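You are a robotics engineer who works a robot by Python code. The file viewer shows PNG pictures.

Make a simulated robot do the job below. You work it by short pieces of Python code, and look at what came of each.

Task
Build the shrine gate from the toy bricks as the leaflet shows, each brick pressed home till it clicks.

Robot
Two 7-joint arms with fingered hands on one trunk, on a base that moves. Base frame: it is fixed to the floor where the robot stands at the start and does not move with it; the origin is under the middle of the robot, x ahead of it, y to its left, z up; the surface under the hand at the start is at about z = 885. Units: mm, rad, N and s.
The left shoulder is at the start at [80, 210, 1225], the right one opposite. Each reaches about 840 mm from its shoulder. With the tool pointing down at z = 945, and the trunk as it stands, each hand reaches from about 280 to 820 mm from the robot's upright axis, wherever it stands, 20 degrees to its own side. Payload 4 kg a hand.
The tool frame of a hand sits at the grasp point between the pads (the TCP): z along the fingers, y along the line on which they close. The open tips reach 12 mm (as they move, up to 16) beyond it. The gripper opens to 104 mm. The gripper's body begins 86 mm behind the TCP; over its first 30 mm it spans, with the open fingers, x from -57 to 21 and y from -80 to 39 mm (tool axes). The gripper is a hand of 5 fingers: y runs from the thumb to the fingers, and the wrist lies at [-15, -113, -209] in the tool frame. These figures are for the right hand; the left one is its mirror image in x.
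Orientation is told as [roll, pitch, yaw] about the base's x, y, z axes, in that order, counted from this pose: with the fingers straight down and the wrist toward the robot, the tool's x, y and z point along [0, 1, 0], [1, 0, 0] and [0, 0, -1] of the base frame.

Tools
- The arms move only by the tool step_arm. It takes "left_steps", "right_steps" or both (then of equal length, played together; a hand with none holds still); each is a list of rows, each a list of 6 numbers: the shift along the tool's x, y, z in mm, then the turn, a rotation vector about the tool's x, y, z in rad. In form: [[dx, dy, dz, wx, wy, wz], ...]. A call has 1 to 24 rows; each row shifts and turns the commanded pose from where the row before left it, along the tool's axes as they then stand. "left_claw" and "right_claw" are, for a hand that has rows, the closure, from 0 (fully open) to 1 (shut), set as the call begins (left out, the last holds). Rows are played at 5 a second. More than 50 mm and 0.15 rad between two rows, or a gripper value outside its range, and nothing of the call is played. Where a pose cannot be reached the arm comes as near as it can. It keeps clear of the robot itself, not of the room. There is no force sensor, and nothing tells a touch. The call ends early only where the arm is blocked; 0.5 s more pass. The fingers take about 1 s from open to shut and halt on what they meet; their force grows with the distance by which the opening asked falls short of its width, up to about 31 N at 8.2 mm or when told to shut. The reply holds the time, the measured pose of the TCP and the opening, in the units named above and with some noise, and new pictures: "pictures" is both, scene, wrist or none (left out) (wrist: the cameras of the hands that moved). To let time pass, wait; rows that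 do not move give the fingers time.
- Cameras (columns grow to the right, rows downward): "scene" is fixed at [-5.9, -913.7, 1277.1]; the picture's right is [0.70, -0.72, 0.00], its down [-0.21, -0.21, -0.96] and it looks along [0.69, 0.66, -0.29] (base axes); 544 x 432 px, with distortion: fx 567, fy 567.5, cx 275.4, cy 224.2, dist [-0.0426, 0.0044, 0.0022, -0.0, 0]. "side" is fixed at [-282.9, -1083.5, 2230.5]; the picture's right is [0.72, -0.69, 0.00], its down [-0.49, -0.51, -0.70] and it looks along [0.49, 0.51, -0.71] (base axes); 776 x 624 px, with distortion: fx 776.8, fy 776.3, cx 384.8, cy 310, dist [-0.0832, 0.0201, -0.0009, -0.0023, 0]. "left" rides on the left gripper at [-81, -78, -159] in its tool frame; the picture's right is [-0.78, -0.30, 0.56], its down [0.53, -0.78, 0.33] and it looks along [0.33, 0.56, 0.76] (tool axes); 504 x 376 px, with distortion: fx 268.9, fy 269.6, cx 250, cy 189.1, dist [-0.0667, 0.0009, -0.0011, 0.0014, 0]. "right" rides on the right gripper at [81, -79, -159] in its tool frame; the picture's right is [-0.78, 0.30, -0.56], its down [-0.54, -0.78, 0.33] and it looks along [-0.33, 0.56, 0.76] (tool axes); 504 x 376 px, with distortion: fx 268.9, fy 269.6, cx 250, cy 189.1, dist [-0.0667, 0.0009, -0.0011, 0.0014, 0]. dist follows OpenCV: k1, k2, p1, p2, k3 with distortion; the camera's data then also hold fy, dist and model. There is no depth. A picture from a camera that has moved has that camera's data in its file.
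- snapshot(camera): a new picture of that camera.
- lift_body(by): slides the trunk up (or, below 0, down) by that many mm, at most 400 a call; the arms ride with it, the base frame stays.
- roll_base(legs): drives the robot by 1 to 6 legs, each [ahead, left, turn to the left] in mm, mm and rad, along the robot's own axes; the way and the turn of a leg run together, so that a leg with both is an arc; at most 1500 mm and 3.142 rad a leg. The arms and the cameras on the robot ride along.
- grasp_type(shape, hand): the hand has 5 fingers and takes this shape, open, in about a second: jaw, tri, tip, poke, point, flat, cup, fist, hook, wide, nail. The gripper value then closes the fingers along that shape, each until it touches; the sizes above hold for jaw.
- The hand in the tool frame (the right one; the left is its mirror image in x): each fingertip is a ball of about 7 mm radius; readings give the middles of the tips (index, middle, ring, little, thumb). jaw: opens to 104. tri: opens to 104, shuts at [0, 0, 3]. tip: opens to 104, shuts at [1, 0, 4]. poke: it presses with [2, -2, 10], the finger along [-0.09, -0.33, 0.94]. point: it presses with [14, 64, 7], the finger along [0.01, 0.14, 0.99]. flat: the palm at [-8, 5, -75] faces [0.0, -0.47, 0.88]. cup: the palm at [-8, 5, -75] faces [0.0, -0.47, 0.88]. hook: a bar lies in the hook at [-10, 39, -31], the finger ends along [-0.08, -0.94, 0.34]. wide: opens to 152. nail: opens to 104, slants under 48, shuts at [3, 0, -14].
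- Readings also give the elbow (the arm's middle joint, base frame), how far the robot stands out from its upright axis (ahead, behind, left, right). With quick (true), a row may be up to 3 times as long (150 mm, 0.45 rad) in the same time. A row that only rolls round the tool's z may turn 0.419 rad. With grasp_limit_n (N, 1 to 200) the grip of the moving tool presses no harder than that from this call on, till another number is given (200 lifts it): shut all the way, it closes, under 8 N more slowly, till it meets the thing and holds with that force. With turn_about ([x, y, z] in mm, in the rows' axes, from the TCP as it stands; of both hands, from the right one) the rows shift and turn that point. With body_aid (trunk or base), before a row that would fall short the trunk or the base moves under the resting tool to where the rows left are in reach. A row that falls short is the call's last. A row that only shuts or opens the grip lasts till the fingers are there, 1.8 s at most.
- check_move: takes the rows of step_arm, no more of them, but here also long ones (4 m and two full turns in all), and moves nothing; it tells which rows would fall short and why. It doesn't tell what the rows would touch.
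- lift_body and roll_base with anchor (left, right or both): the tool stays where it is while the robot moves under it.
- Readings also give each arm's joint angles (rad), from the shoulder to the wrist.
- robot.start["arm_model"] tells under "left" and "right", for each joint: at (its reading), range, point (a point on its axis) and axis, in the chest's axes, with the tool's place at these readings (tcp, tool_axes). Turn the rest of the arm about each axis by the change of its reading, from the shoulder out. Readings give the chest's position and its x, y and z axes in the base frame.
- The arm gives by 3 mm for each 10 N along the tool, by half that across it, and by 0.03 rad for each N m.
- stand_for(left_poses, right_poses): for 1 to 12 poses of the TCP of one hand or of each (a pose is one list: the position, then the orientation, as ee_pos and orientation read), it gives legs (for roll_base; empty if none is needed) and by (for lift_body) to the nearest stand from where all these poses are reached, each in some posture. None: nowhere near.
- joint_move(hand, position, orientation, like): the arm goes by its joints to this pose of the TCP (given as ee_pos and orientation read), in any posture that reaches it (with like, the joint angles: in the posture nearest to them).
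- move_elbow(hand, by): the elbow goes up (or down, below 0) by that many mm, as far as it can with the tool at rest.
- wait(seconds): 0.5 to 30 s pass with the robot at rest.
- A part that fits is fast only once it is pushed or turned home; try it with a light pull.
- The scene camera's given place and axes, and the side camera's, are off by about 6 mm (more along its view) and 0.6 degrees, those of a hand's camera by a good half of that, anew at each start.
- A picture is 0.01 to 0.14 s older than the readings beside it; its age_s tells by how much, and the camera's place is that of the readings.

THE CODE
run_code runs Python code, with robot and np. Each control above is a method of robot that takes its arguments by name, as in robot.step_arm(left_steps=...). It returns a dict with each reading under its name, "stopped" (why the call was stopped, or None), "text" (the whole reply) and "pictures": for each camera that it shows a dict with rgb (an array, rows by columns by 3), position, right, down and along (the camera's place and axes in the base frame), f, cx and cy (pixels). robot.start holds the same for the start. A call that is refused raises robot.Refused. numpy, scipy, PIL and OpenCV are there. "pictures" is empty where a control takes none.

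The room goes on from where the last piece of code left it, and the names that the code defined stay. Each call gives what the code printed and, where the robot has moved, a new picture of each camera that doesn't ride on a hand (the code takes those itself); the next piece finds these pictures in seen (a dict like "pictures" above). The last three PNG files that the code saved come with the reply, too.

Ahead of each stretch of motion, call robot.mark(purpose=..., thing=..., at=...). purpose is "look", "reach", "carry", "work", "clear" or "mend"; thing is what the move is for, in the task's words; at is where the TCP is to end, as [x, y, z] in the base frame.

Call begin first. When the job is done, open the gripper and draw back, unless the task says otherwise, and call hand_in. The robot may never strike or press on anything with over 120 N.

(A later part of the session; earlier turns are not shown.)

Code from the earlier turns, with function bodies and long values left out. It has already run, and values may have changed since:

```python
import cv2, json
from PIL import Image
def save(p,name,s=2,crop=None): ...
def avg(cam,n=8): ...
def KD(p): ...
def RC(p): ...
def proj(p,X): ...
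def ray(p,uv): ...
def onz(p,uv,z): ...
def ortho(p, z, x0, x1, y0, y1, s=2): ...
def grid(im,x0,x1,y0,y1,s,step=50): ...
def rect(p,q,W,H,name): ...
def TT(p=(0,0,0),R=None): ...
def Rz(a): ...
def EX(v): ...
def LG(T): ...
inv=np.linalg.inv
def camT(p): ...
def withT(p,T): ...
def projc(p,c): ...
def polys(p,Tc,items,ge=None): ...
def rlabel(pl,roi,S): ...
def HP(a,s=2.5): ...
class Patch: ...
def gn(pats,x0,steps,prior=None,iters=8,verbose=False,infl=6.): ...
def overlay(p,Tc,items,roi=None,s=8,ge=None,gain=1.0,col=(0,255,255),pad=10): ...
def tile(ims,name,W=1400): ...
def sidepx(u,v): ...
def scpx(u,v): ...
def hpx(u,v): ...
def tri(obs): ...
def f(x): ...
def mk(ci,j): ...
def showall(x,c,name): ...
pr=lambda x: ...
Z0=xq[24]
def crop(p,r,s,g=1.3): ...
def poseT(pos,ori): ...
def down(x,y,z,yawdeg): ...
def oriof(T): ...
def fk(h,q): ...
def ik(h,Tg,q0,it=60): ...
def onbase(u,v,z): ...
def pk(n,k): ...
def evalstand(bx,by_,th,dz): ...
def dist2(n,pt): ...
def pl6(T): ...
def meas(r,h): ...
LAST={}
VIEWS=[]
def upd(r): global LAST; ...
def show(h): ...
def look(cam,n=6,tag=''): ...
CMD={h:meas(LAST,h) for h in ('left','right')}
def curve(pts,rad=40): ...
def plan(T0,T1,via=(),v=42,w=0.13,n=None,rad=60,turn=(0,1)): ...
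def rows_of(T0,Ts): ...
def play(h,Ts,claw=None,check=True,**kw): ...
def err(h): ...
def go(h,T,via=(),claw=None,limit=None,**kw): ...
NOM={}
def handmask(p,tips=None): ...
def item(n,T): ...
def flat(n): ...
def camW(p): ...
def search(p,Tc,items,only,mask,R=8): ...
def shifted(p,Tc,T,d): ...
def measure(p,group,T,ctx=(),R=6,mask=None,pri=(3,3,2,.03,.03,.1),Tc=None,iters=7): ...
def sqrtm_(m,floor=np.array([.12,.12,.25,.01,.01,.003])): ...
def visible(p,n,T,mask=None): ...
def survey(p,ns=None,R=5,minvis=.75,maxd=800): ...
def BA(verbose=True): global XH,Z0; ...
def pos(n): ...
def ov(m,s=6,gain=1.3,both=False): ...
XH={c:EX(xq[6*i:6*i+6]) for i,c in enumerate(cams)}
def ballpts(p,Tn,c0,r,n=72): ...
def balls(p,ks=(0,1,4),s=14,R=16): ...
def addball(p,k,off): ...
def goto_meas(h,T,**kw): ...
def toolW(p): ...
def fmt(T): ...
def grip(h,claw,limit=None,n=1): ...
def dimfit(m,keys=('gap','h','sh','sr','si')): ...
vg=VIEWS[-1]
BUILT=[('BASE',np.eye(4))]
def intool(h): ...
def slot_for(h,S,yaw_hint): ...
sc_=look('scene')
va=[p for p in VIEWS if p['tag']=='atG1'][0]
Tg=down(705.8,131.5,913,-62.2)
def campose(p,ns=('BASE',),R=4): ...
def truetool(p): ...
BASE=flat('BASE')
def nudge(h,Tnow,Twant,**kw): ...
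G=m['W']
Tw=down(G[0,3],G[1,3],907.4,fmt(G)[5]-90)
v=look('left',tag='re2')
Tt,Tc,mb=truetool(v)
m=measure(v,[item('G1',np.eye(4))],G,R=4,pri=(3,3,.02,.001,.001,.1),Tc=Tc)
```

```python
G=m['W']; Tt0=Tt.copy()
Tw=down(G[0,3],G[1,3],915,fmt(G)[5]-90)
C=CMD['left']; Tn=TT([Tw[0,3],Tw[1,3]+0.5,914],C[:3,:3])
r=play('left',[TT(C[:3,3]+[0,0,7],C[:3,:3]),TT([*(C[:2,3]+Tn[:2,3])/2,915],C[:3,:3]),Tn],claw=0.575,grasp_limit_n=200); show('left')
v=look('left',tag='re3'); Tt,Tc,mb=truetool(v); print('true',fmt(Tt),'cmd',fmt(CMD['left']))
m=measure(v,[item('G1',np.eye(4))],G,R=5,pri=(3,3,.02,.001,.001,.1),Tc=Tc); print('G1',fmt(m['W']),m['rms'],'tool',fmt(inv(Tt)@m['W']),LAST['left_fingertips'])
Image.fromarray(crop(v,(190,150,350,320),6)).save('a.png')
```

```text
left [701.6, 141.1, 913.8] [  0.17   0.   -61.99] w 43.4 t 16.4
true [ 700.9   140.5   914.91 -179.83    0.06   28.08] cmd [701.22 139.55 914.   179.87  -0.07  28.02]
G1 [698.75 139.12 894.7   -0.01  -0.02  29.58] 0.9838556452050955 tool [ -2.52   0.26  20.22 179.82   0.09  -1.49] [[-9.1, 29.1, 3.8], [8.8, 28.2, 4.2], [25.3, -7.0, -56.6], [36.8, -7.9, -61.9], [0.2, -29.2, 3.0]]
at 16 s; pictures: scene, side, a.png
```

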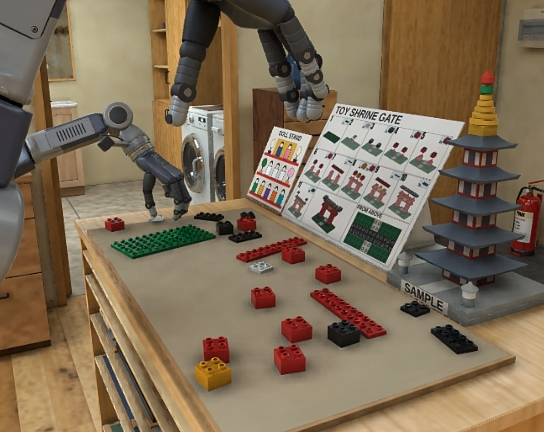

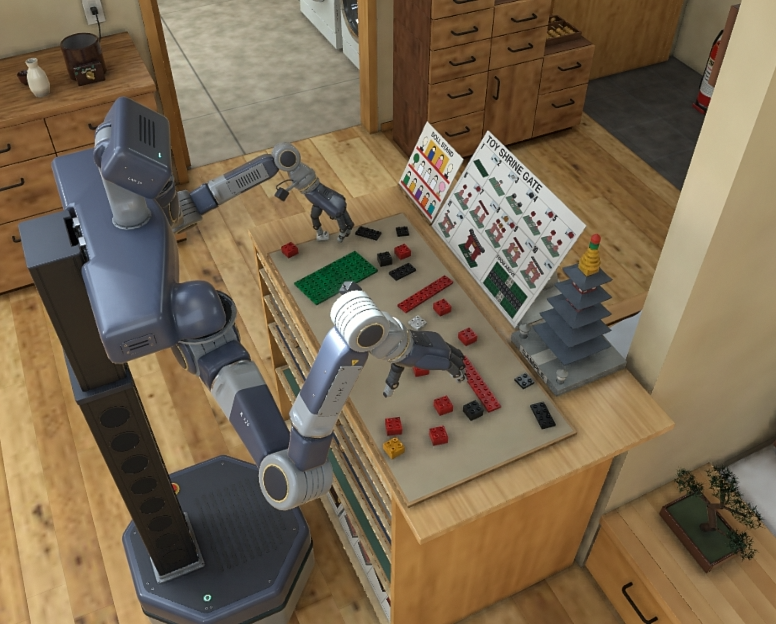

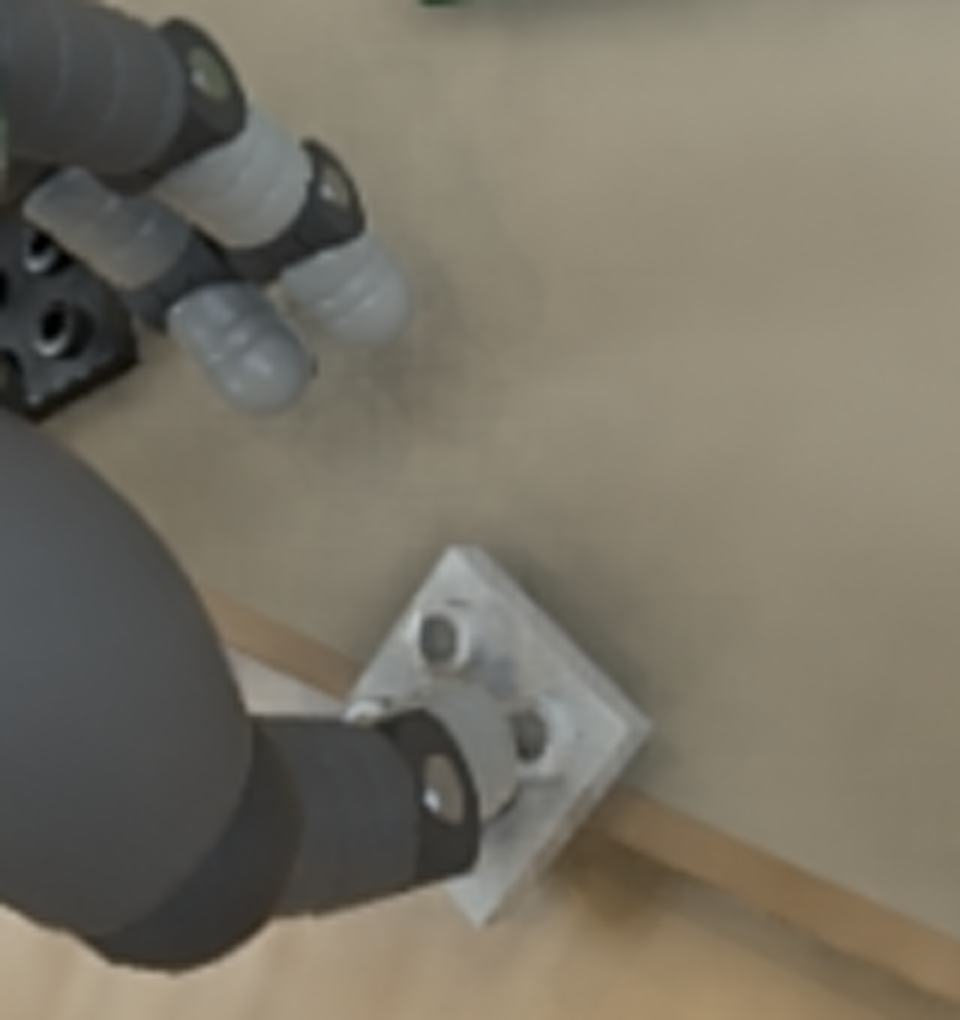

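```python
vT=withT(v,Tc)
cp=lambda a:np.array([[190+(u+.5)/6-.5,150+(w+.5)/6-.5] for u,w in a])
c=onz(vT,cp([(456,548),(632,724),(478,922)]),Z0+6); print(c.round(1),np.linalg.norm(np.diff(c,axis=0),axis=1))
ctr=(c[0]+c[2])/2; d=c[1]-c[0]; yw=np.arctan2(d[1],d[0]); print(ctr,np.degrees(yw))
G=TT([*ctr[:2],Z0],Rz(yw))
m=measure(v,[item('G1',np.eye(4))],G,R=0,pri=(3,3,3,.2,.2,.2),Tc=Tc,iters=12); print('G1',fmt(m['W']),m['rms'],m['sd'].round(3),'tool',fmt(inv(Tt)@m['W']))
e1=onz(vT,cp([(205,590),(355,665),(630,790),(950,932)]),Z0); e2=onz(vT,cp([(225,640),(340,695),(590,828),(950,985)]),Z0)
t_=np.array([.318,.948]); print('cloth edge t',e1[:,:2]@t_,'rim edge t',e2[:,:2]@t_,'plate t',m['W'][:2,3]@t_)
sc_=look('scene'); sd_=look('side')
tile([ov(m,8,both=True),crop(sc_,(135,190,200,235),10),crop(sd_,(305,210,360,255),10)],'a.png')
```

```text
[[695.1 141.8 900.7]
 [670.  162.  900.7]
 [688.3 185.2 900.7]] [32.28217015 29.5881904 ]
[691.74002568 163.50114914 900.69646696] 141.15817548905292
G1 [691.75 163.29 894.95   8.06   4.88 139.49] 0.4311212098241256 [0.244 0.174 0.378 0.009 0.009 0.006] tool [   2.68  -24.36   20.03 -171.94   -5.06 -111.41]
cloth edge t [374.30895566 374.71931157 374.218271   373.72394417] rim edge t [379.3741645  379.09738186 380.14868015 378.55932411] plate t 374.7773086465284
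at 21 s; pictures: a.png
```

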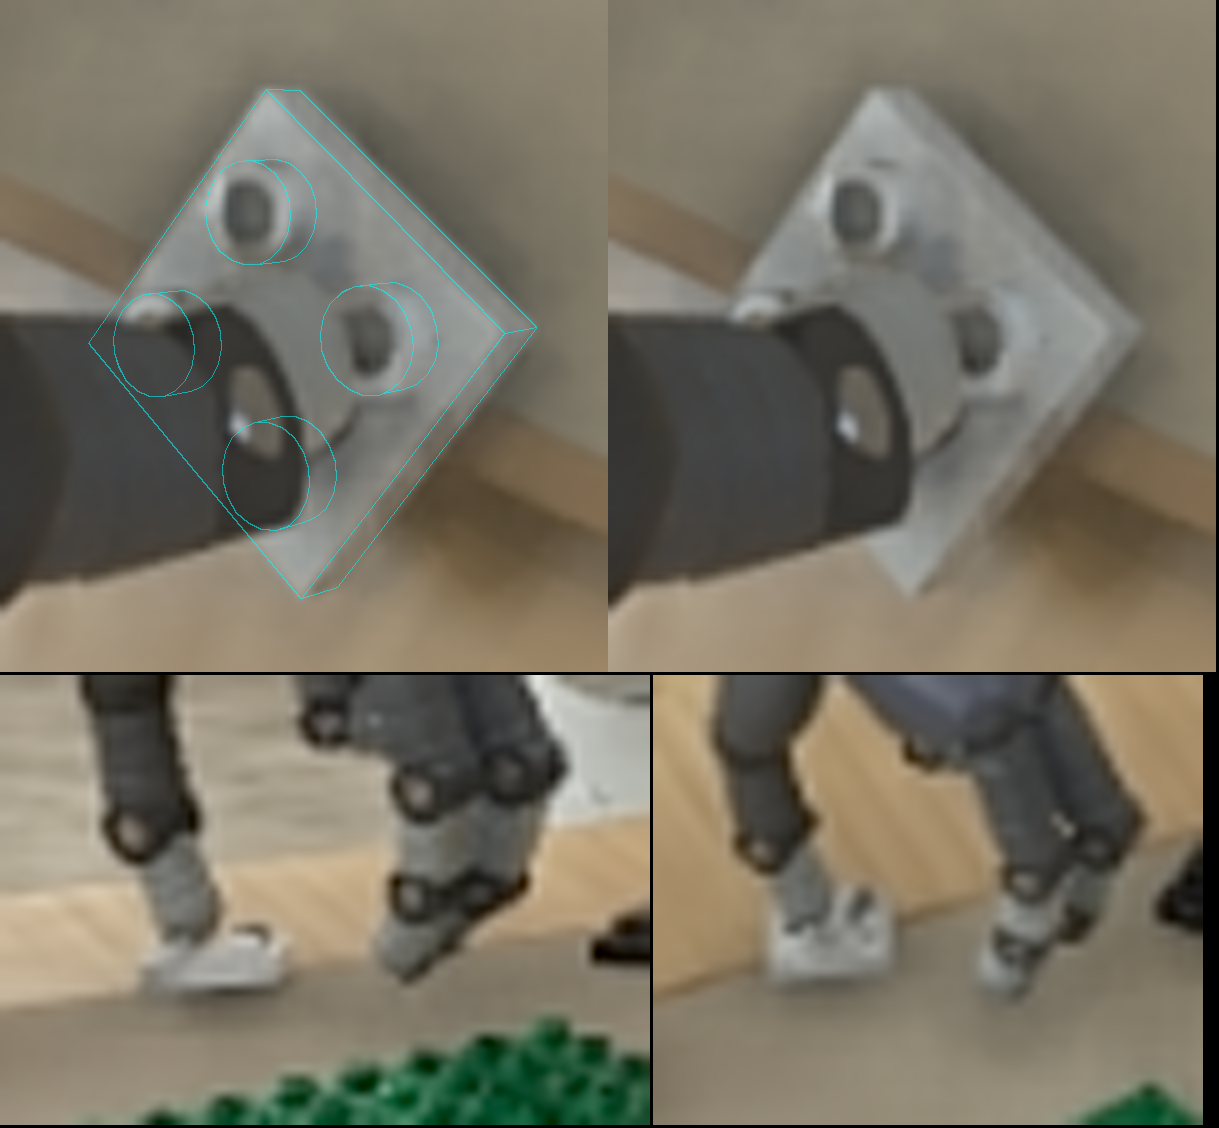

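```python
G=m['W']
v=look('left',tag='re4'); Tt,Tc,mb=truetool(v); print('true',fmt(Tt),'cmd',fmt(CMD['left']))
m=measure(v,[item('G1',np.eye(4))],G,R=0,pri=(3,3,3,.2,.2,.2),Tc=Tc,iters=12); print('G1',fmt(m['W']),m['rms'],m['sd'].round(3),'tool',fmt(inv(Tt)@m['W']))
print('normal',m['W'][:3,2].round(3))
tips=np.array(LAST['left_fingertips']); w=(np.c_[tips,np.ones(5)]@Tt.T); print('tips',w[:,:3].round(1)); print('thumb in plate',(inv(m['W'])@w[4]).round(1))
tile([ov(m,8,both=True)]+balls(v),'a.png'); save(v,'b.png',2.5)
```

```text
true [ 700.92  140.48  914.95 -179.83    0.01   28.12] cmd [701.22 139.55 914.   179.87  -0.07  28.02]
G1 [691.37 163.49 895.51   7.75   4.3  139.65] 0.40924752284446003 [0.158 0.199 0.29  0.009 0.007 0.006] tool [   2.41  -24.74   19.51 -172.19   -4.46 -111.54]
normal [0.031 0.151 0.988]
tips [[706.6 110.5 911.1]
 [722.  119.8 910.7]
 [720.  158.4 971.6]
 [729.7 164.6 976.9]
 [687.3 166.3 912. ]]
thumb in plate [ 3.7  2.7 16.6  1. ]
at 25 s; pictures: a.png, b.png
```

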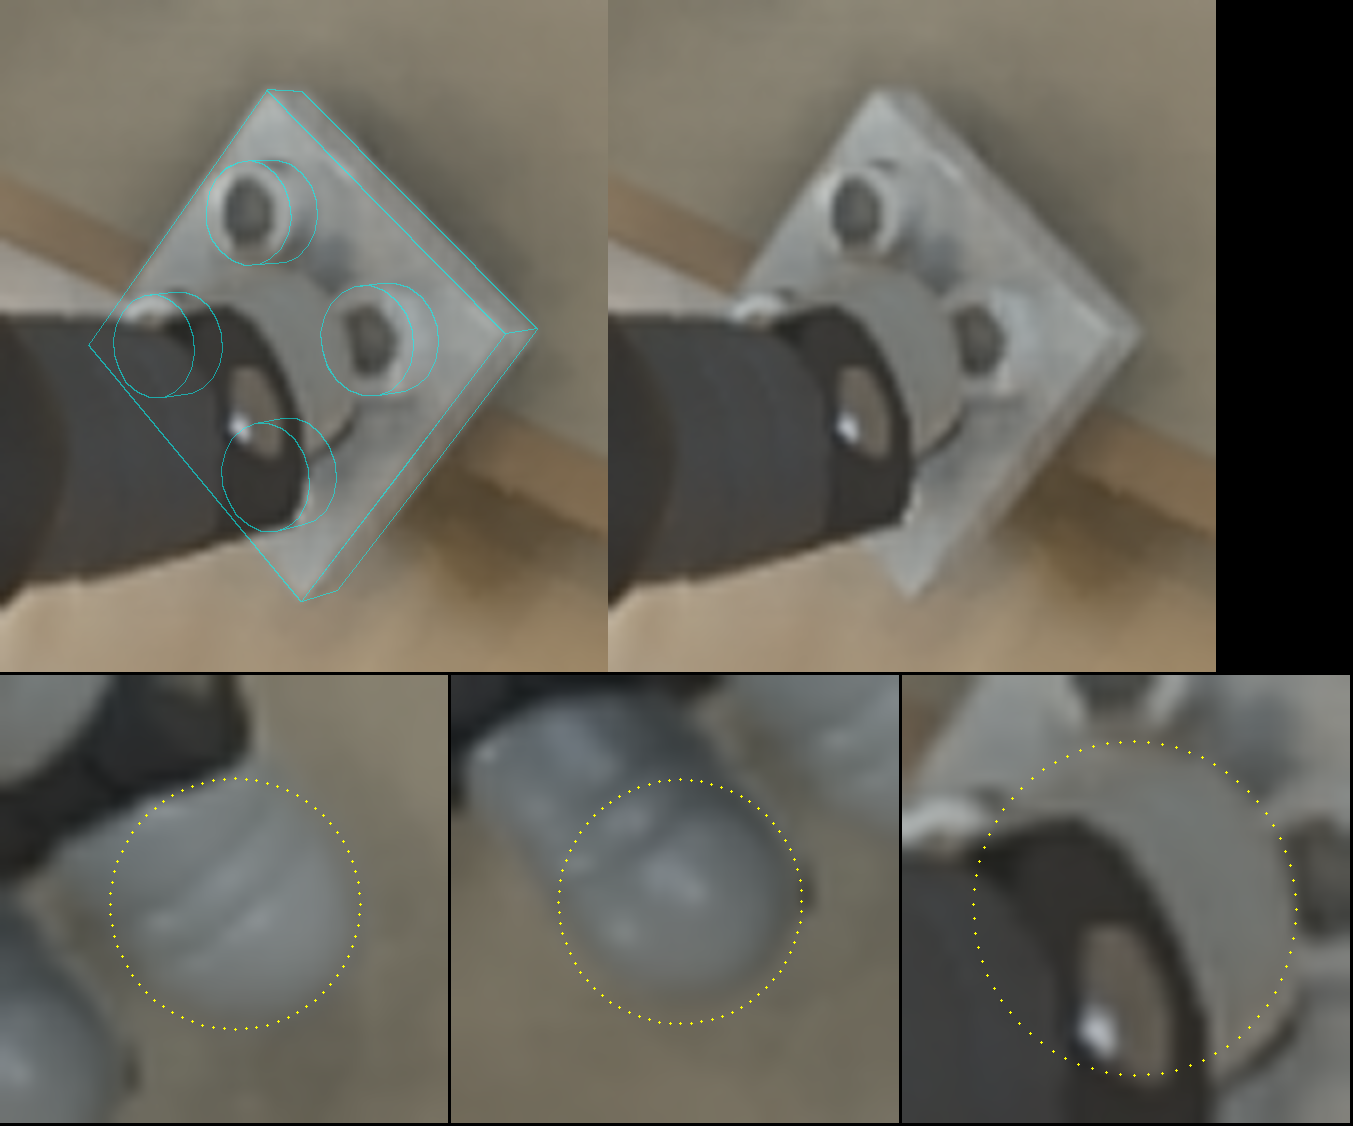

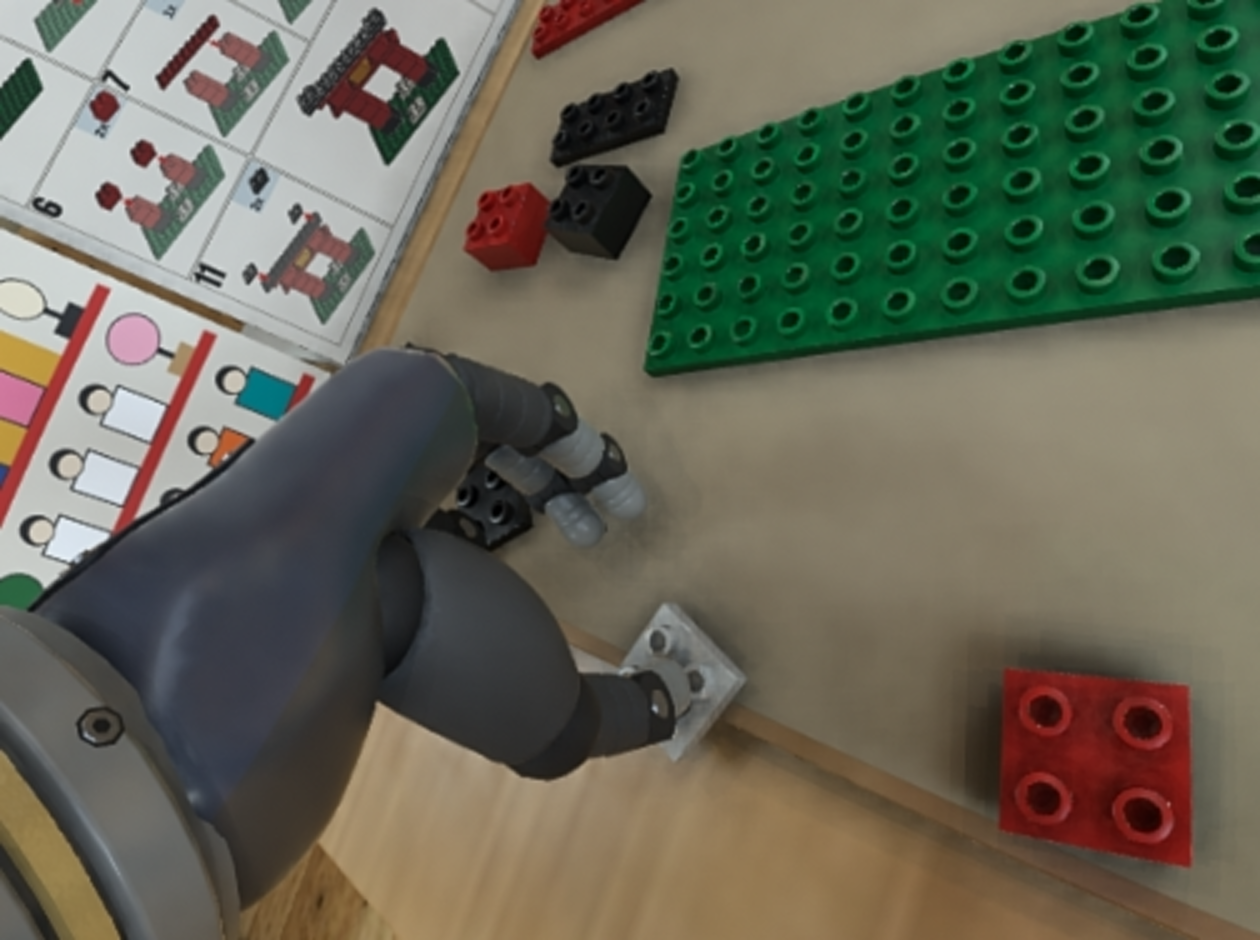

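```python
C=CMD['left']; d=np.array([-5,-30,0.])
Ts=[TT(C[:3,3]+d*f+[0,0,-0.5],C[:3,:3]) for f in (.12,.35,.65,.9,1)]+[TT(C[:3,3]+d+[0,0,z],C[:3,:3]) for z in (3,12)]
r=play('left',Ts); show('left')
v=look('left',tag='re5'); Tt,Tc,mb=truetool(v); print('true',fmt(Tt),'cmd',fmt(CMD['left']))
G=TT([691.4-5,163.5-29,Z0],Rz(np.radians(139.6)))
m=measure(v,[item('G1',np.eye(4))],G,R=12,pri=(3,3,.05,.002,.002,.3),Tc=Tc,iters=12); print('G1',fmt(m['W']),m['rms'],'tool',fmt(inv(Tt)@m['W']))
tile([ov(m,8,both=True),crop(v,(190,150,350,320),5)],'a.png')
```

```text
left [697.6, 110.2, 927.0] [  0.17  -0.11 -61.99] w 43.6 t 30.7
true [ 696.67  109.8   926.6  -179.88    0.02   28.09] cmd [696.22 109.55 926.   179.87  -0.07  28.02]
G1 [677.2  135.   894.7   -0.    -0.   140.27] 0.9862088222981622 tool [  -5.3   -31.33   31.97 -179.98   -0.12 -112.19]
at 31 s; pictures: scene, side, a.png
```

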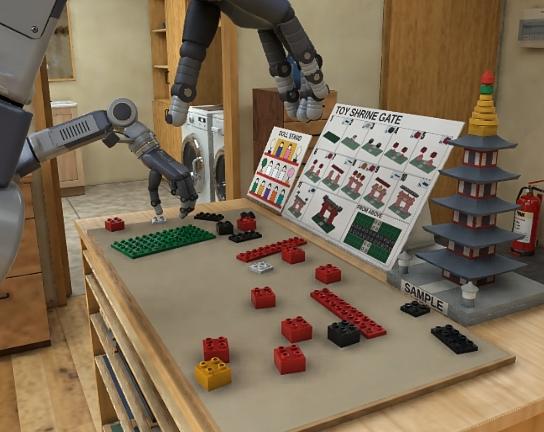

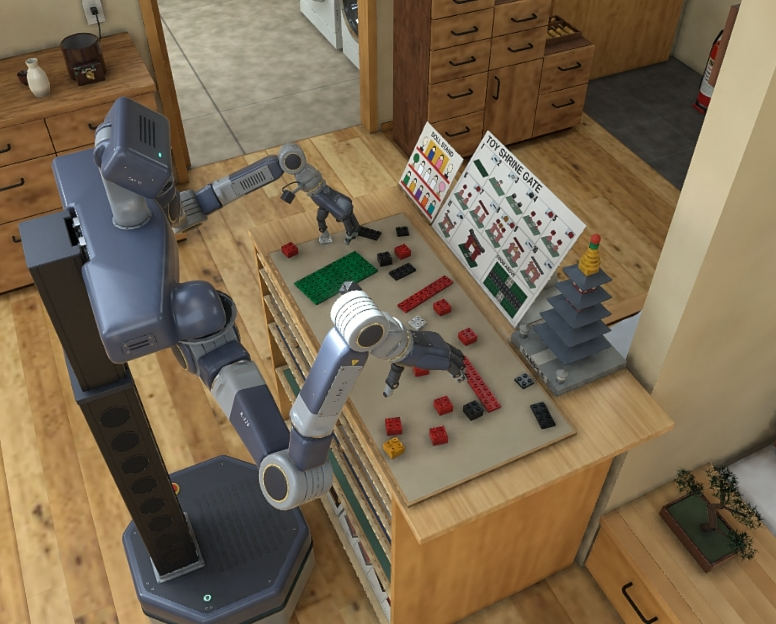

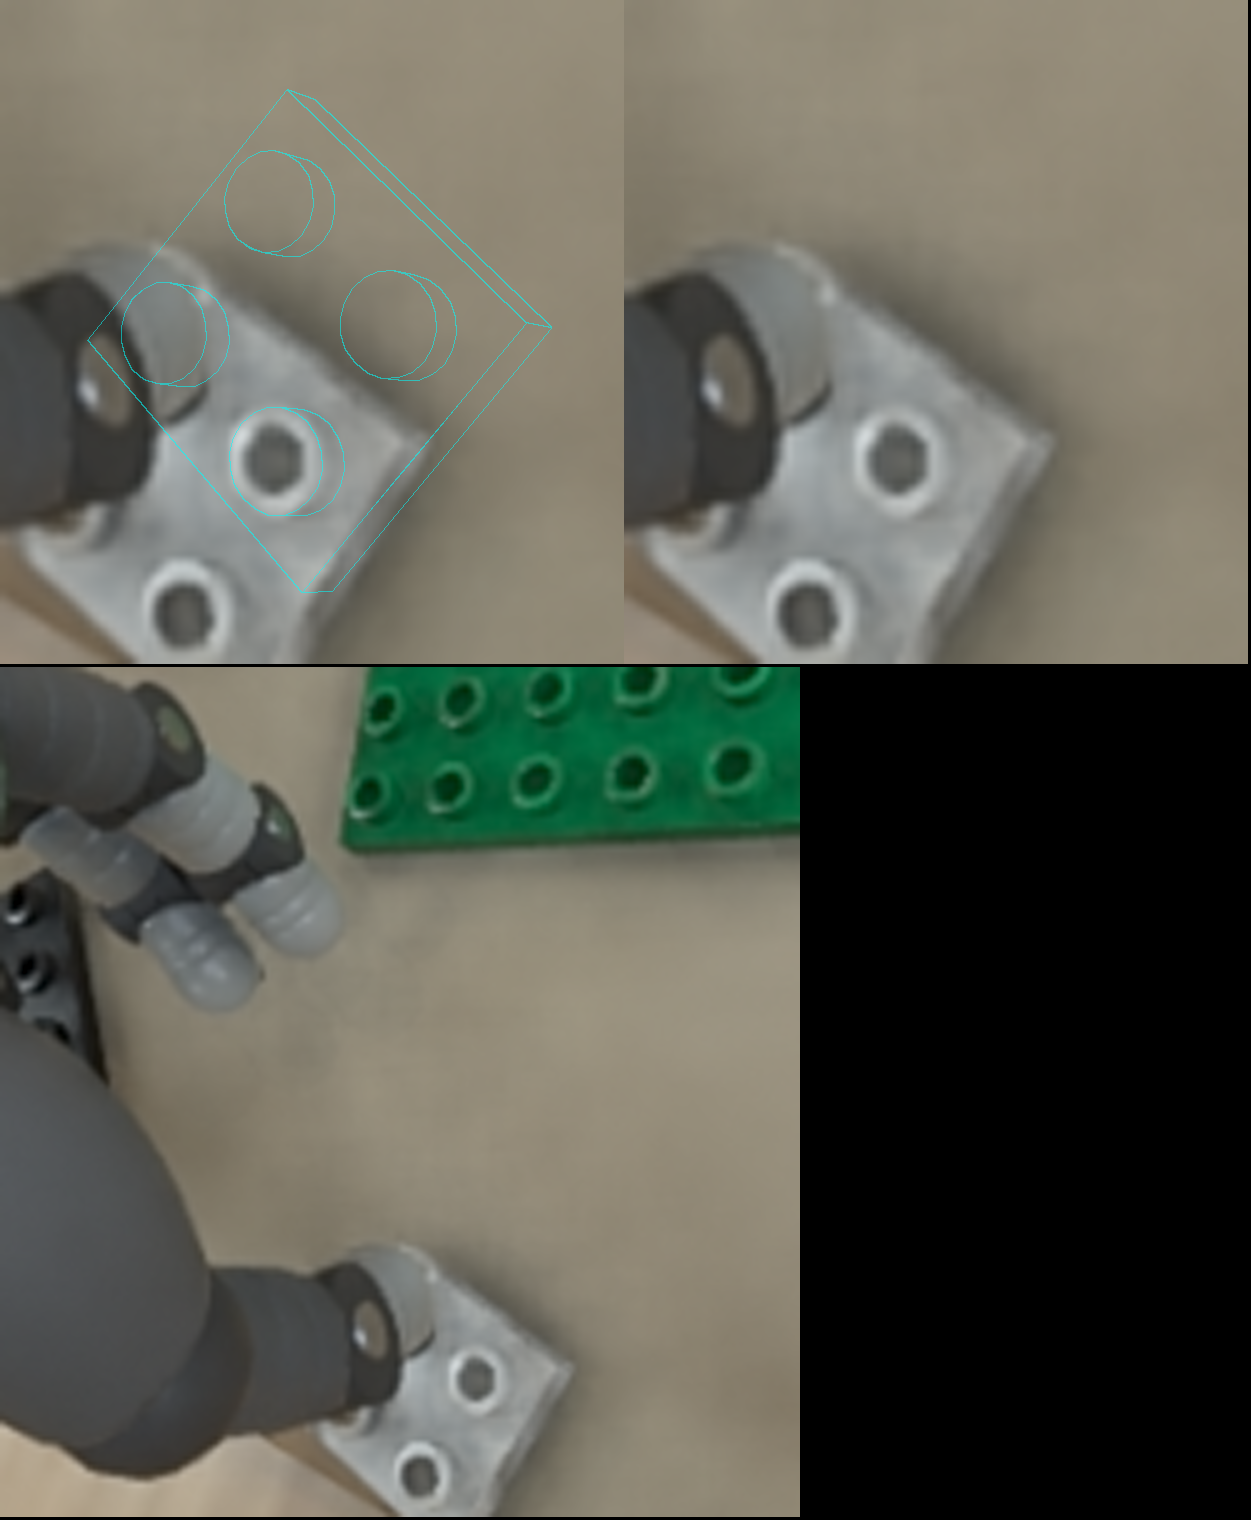

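```python
vT=withT(v,Tc)
cp=lambda a:np.array([[190+(u+.5)/5-.5,150+(w-667+.5)/5-.5] for u,w in a])
c=onz(vT,cp([(476,1378),(420,1475)]),Z0+10.4); d=c[1]-c[0]; print(c,np.linalg.norm(d)); d/=np.linalg.norm(d); nn=np.array([d[1],-d[0],0]); 
ctr=(c[0]+c[1])/2+8*nn*np.sign(nn[0]); G=TT([*ctr[:2],Z0],Rz(np.arctan2(d[1],d[0])))
m=measure(v,[item('G1',np.eye(4))],G,R=0,pri=(3,3,.05,.002,.002,.3),Tc=Tc,iters=12); print('G1',fmt(m['W']),m['rms'],'t',m['W'][:2,3]@t_)
G=m['W']
m2=measure(v,[item('G1',np.eye(4))],G,R=0,pri=(3,3,3,.1,.1,.3),Tc=Tc,iters=12); print('G1 free',fmt(m2['W']),m2['rms'])
tile([ov(m,8,both=True)],'a.png')
```

```text
[[676.3150487  146.03171151 905.09646696]
 [684.32979376 159.9390662  905.09646696]] 16.051500026059042
G1 [687.35 149.17 894.7   -0.03  -0.03  60.21] 0.39874256281568426 t 359.99460247657044
G1 free [687.68 149.07 894.64  -1.48  -0.26  60.15] 0.3955611584978183
at 31 s; pictures: a.png
```

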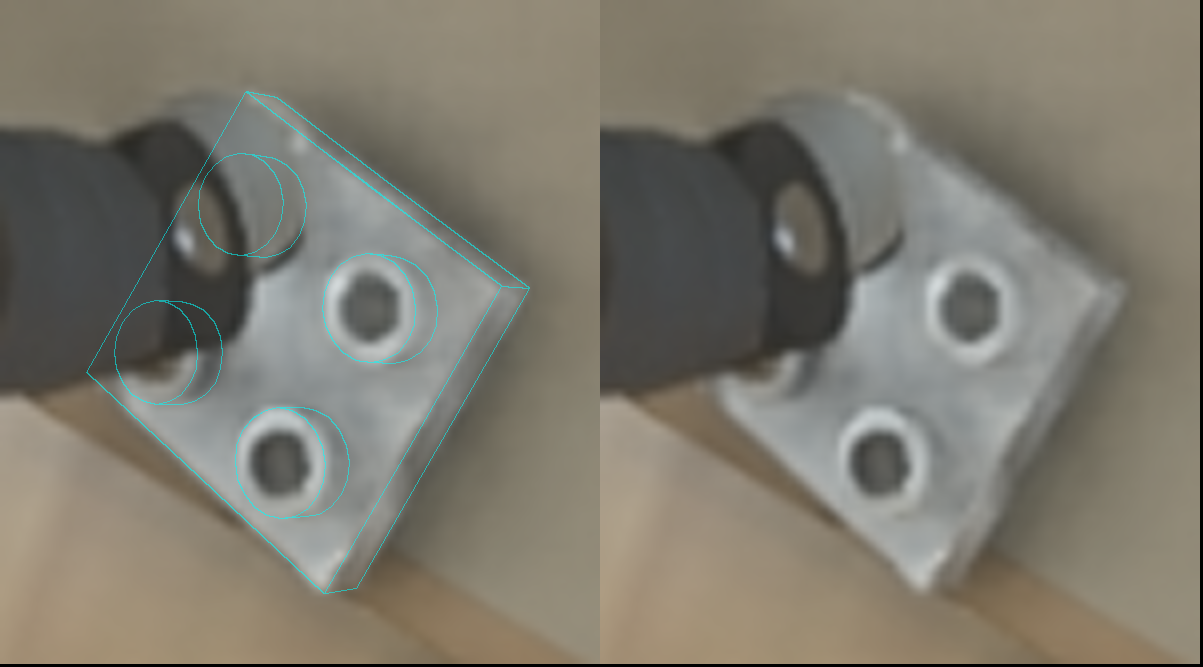

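```python
off=Tt[:3,3]-CMD['left'][:3,3]; print(off)
Tw=down(G[0,3]-off[0],G[1,3]-off[1],924,fmt(G)[5]-90)
Ts=plan(CMD['left'],Tw,v=20); r=play('left',Ts)
v=look('left',tag='re6'); Tt,Tc,mb=truetool(v); print('true',fmt(Tt),'cmd',fmt(CMD['left']))
m=measure(v,[item('G1',np.eye(4))],G,R=3,pri=(3,3,.05,.002,.002,.3),Tc=Tc); G=m['W']; print('G1',fmt(m['W']),m['rms'],'tool',fmt(inv(Tt)@m['W']))
off=Tt[:3,3]-CMD['left'][:3,3]
assert np.linalg.norm(G[:2,3]-Tt[:2,3])<3.5
Tw=TT([G[0,3]-off[0],G[1,3]-off[1],902.0],CMD['left'][:3,:3])
r=go('left',Tw,v=8)
v=look('left',tag='re7'); Tt,Tc,mb=truetool(v); print('true',fmt(Tt),'cmd',fmt(CMD['left']),'camdata',fmt(camT(v)@inv(NOM['left'])))
m=measure(v,[item('G1',np.eye(4))],G,R=3,pri=(3,3,.05,.002,.002,.3),Tc=Tc); G=m['W']; print('G1',fmt(m['W']),m['rms'],'tool',fmt(inv(Tt)@m['W']),LAST['left_fingertips'])
tile([crop(v,(190,150,350,320),5)]+balls(v),'a.png')
```

```text
[0.44541567 0.24690533 0.59656454]
true [ 687.22  148.81  924.36 -179.86    0.34   60.37] cmd [ 686.9   148.93  924.   -180.      0.     60.21]
G1 [687.36 148.99 894.7   -0.04  -0.09  60.12] 0.40678349426660226 tool [  0.4    0.11  29.66 179.82   0.43   0.25]
left [688.0, 150.2, 907.5] [ -0.11  -0.23 -29.85] w 43.9 t 33.7
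  meas-cmd [ 0.95  1.09  5.5  -0.21 -0.14 -0.06]
true [687.21 149.4  906.7  179.96   0.24  60.42] cmd [ 687.05  149.11  902.   -180.      0.     60.21] camdata [687.76 147.57 908.13 179.77   0.15  60.37]
G1 [687.4  149.08 894.71  -0.07  -0.1   60.21] 0.4504624945794588 tool [ -0.14   0.31  11.99 179.97   0.34   0.2 ] [[-9.1, 29.1, 3.8], [8.8, 28.2, 4.2], [25.3, -7.0, -56.6], [37.0, -8.3, -62.9], [0.3, -29.7, 3.6]]
at 34 s; pictures: scene, side, a.png
```

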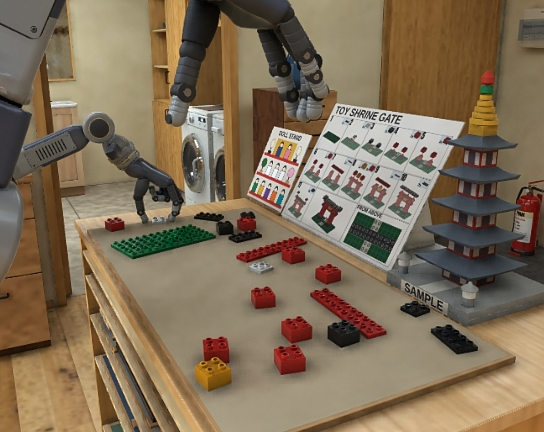

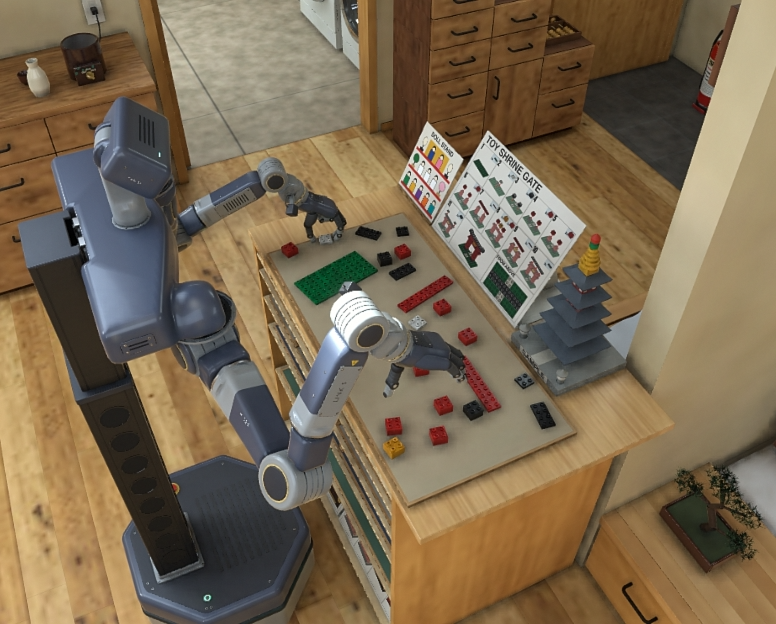

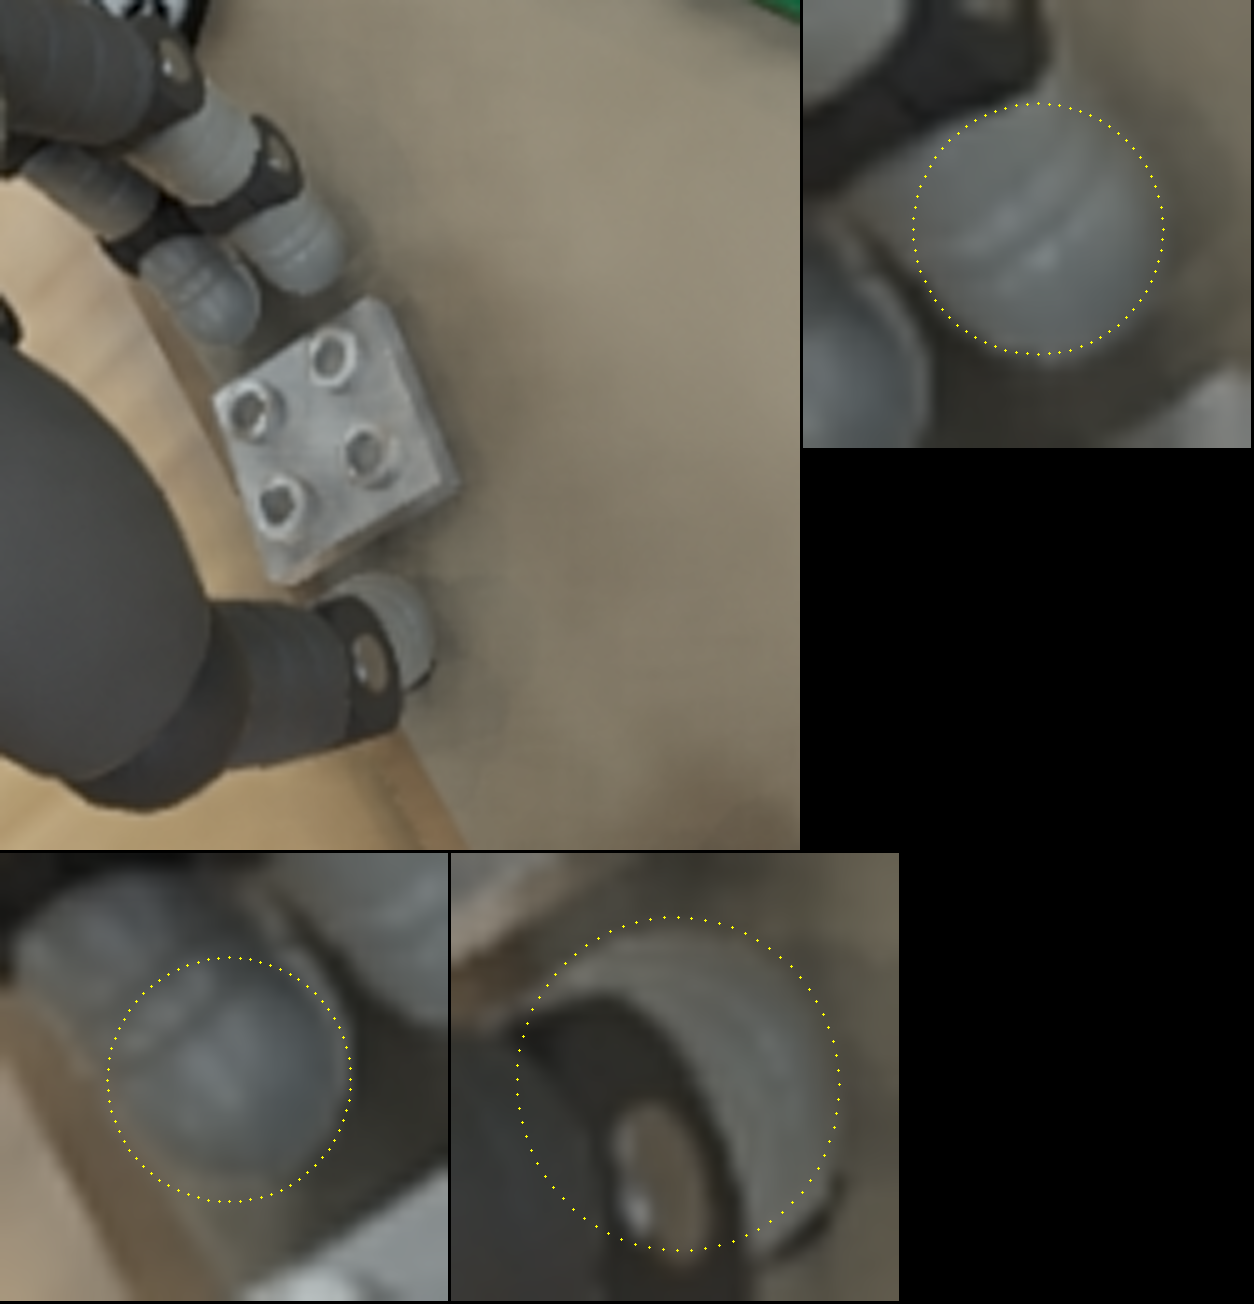

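```python
C=CMD['left']
r=go('left',TT([C[0,3],C[1,3],920],C[:3,:3]),v=12)
r=upd(robot.grasp_type(shape='nail',hand='left')); print(r['left_fingertips'],r['left_grip_width'])
r=grip('left',1-43/104); print(r['text'])
v=look('left',tag='nail1'); Tt,Tc,mb=truetool(v); print('true',fmt(Tt),'cmd',fmt(CMD['left']))
sc_=look('scene',12); sd_=look('side',12)
tile([crop(v,(170,130,350,330),4),crop(sc_,(125,165,200,235),9),crop(sd_,(295,195,360,255),10)],'a.png',1450)
```

```text
left [688.0, 150.0, 922.1] [ -0.23   0.   -29.74] w 43.6 t 34.4
  meas-cmd [ 0.95  0.89  2.1  -0.2   0.11  0.05]
[[-0.5, 58.0, 2.5], [8.8, -4.7, -43.2], [25.3, -7.0, -56.6], [35.5, -7.9, -62.8], [0.2, -58.3, 1.6]] 103.8
left [688.1, 150.0, 921.9] [ -0.23   0.   -29.74] w 41.9 t 36.8
  tips [[-1.5, 27.2, -14.1], [9.5, -3.2, -47.1]] [-1.1, -29.8, -13.3] err [ 1.05  0.89  1.9  -0.2   0.11  0.05]
time: 36.8
left_ee_pos: [688.1, 150.0, 921.9]
left_orientation: [-0.004, 0.0, -0.519]
left_grip_width: 41.9
left_shape: nail
left_fingertips: [[-1.5, 27.2, -14.1], [9.5, -3.2, -47.1], [25.3, -7.0, -56.6], [35.5, -7.9, -62.8], [-1.1, -29.8, -13.3]]
left_joint angles: [1.215, 0.733, -1.136, 1.737, 0.763, -1.335, -0.056]
left_elbow: [360.2, 352.6, 994.3]
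right_ee_pos: [331.4, -533.9, 1219.5]
right_orientation: [0.001, 0.002, -0.323]
right_grip_width: 103.6
right_shape: jaw
right_fingertips: [[6.9, 57.9, 3.1], [-10.6, 58.8, 3.4], [-27.9, 59.5, -0.2], [-43.0, 56.0, -19.2], [-0.3, -59.2, 2.0]]
right_joint angles: [1.353, 1.421, -0.483, 1.651, 1.333, -2.012, 0.056]
right_elbow: [79.2, -499.7, 1164.7]
left joints allow a turn about the tool's z of: [2.967, -1.396]
trunk travel left (down, up): [-600.0, 240.0]
robot x, y, heading: [111.1, 13.2, -0.321]
stands out: [571.0, 270.0, 465.0, 557.0]
chest position: [111.1, 13.5, 1225.8]
chest axes: [[0.9481, -0.3179, -0.0019], [0.3179, 0.9481, 0.0005], [0.0017, -0.001, 1.0]]
true [ 687.7   149.32  920.52 -179.79    0.25   60.37] cmd [ 687.05  149.11  920.   -180.      0.     60.21]
at 37 s; pictures: scene, side, a.png
```

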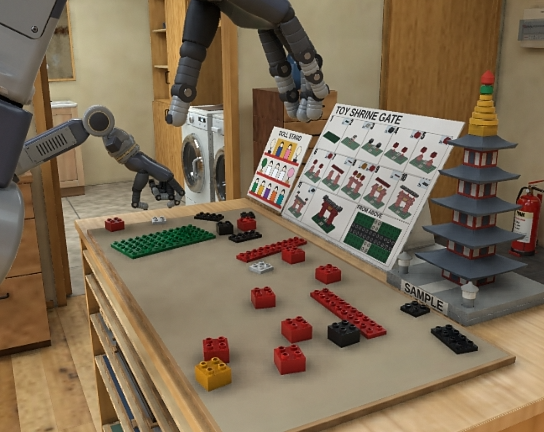

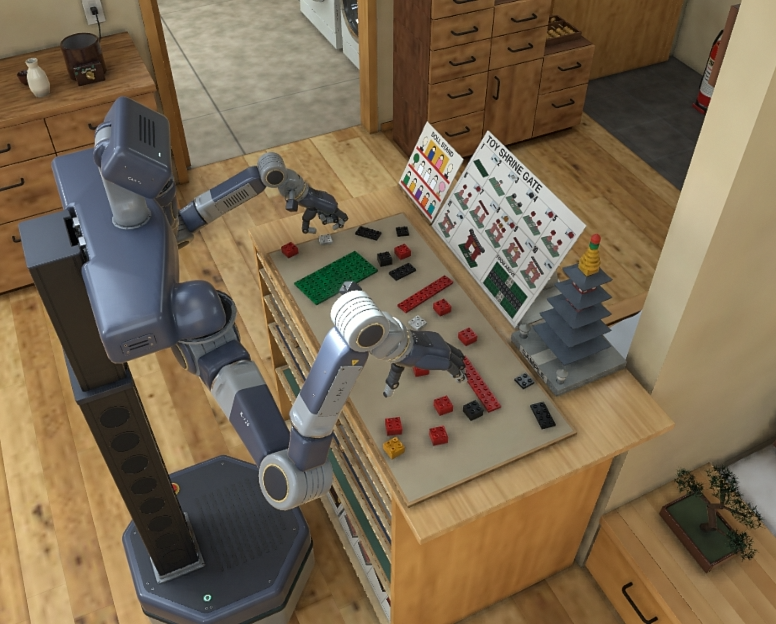

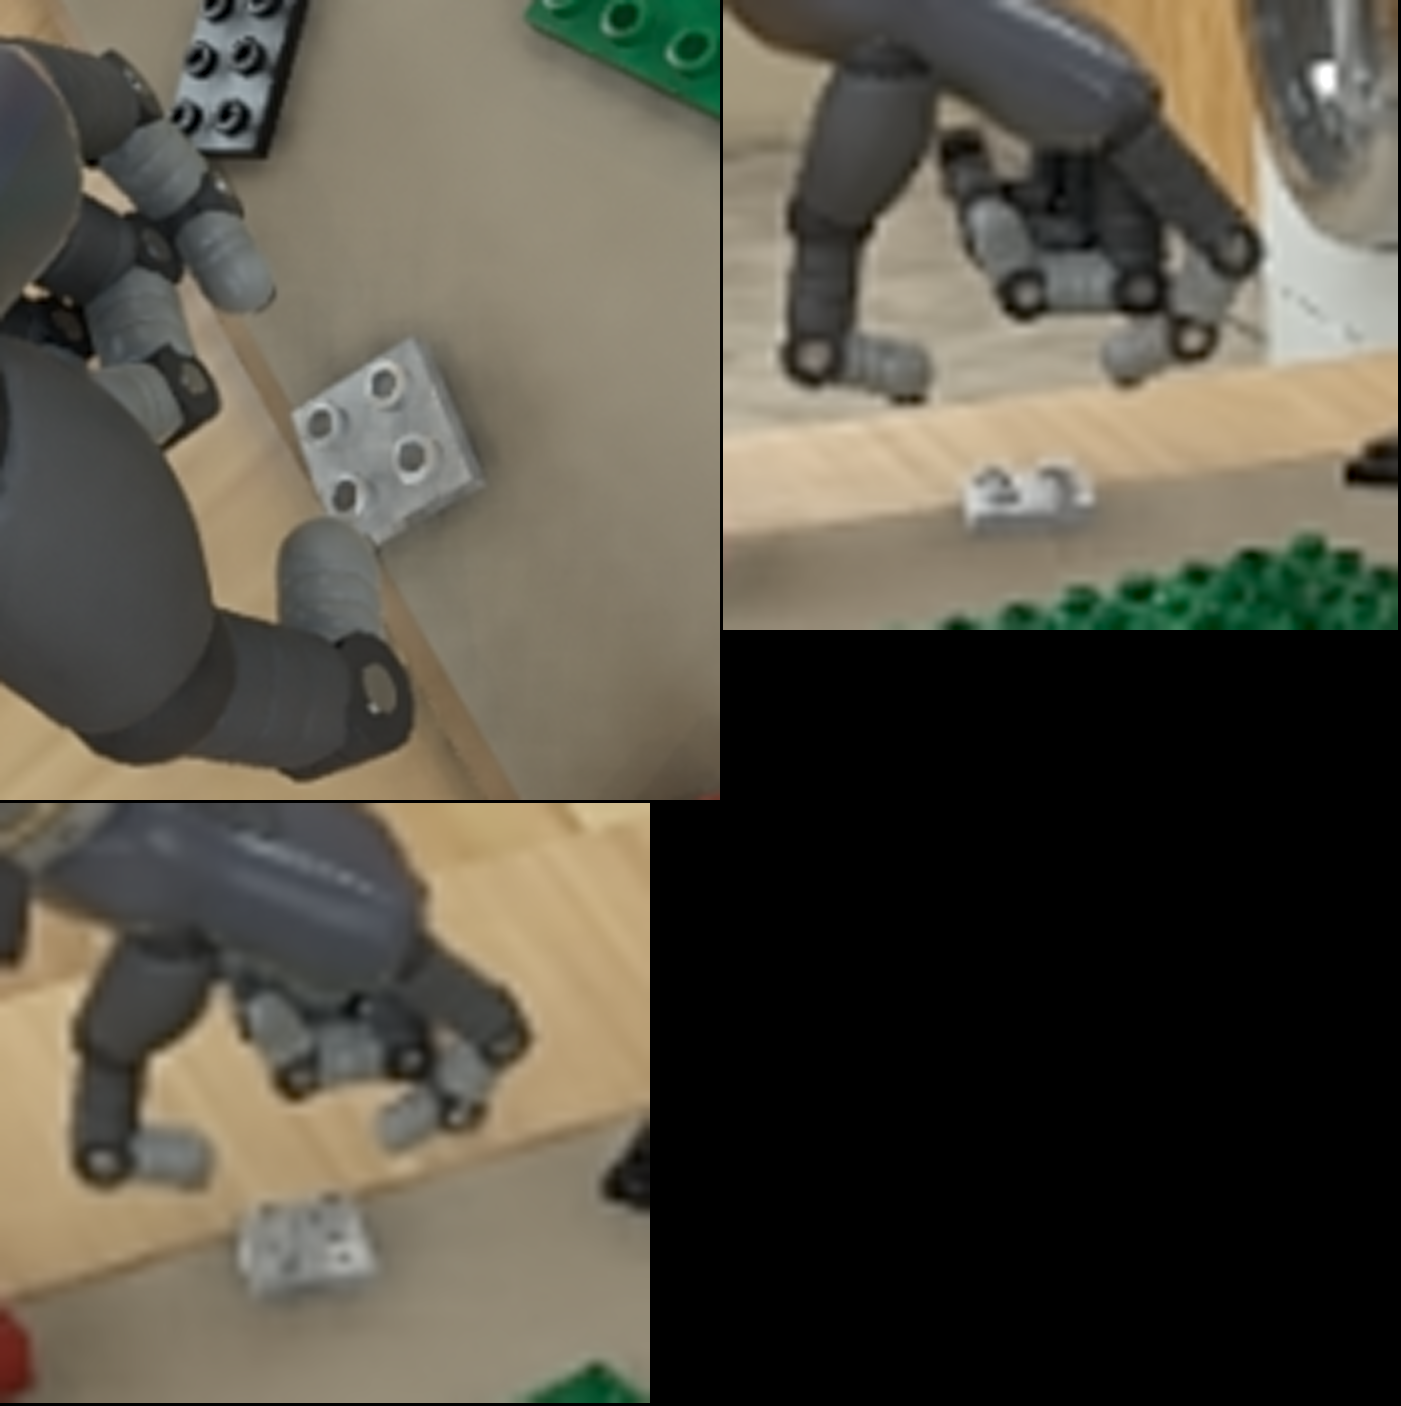

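```python
vn=v; Ttn=Tt.copy(); Gn=G.copy()
p=[q for q in VIEWS if q['tag']=='re2'][0]; T2,Tc2,_=truetool(p)
G2=TT([701.22,139.05,Z0],Rz(np.radians(27.9)))
mm=measure(p,[item('G1',np.eye(4))],G2,R=0,pri=(3,3,3,.1,.1,.1),Tc=Tc2,iters=12); print(fmt(mm['W']),mm['rms'],mm['sd'].round(3))
tips=np.array(p['read']['left_fingertips']); print((np.c_[tips,np.ones(5)]@(inv(mm['W'])@T2).T)[[0,1,4],:3].round(1))
i1=ov(mm,9,both=True)
# the nail pinch as the scene camera sees it
tips=np.array(LAST['left_fingertips']); im=crop(sc_,(130,190,185,225),24); 
for k in (0,4):
    uv=ballpts(sc_,camW(sc_),(Ttn@[*tips[k],1])[:3],7 if k==0 else 8)
    for q in uv[::2]: cv2.circle(im,tuple(((q-[130,190]+.5)*24-.5).round().astype(int)),1,(255,255,0),-1)
tile([i1,im],'a.png'); tile(balls(vn,(0,4),s=16,R=20),'b.png')
```

```text
[702.9  138.63 892.35  -0.9   -2.01  27.76] 0.4661988923651778 [0.28  0.294 0.466 0.019 0.013 0.007]
[[-11.5 -12.3  12.5]
 [  6.2 -17.9  12.4]
 [ -2.2  13.   14.6]]
at 37 s; pictures: a.png, b.png
```

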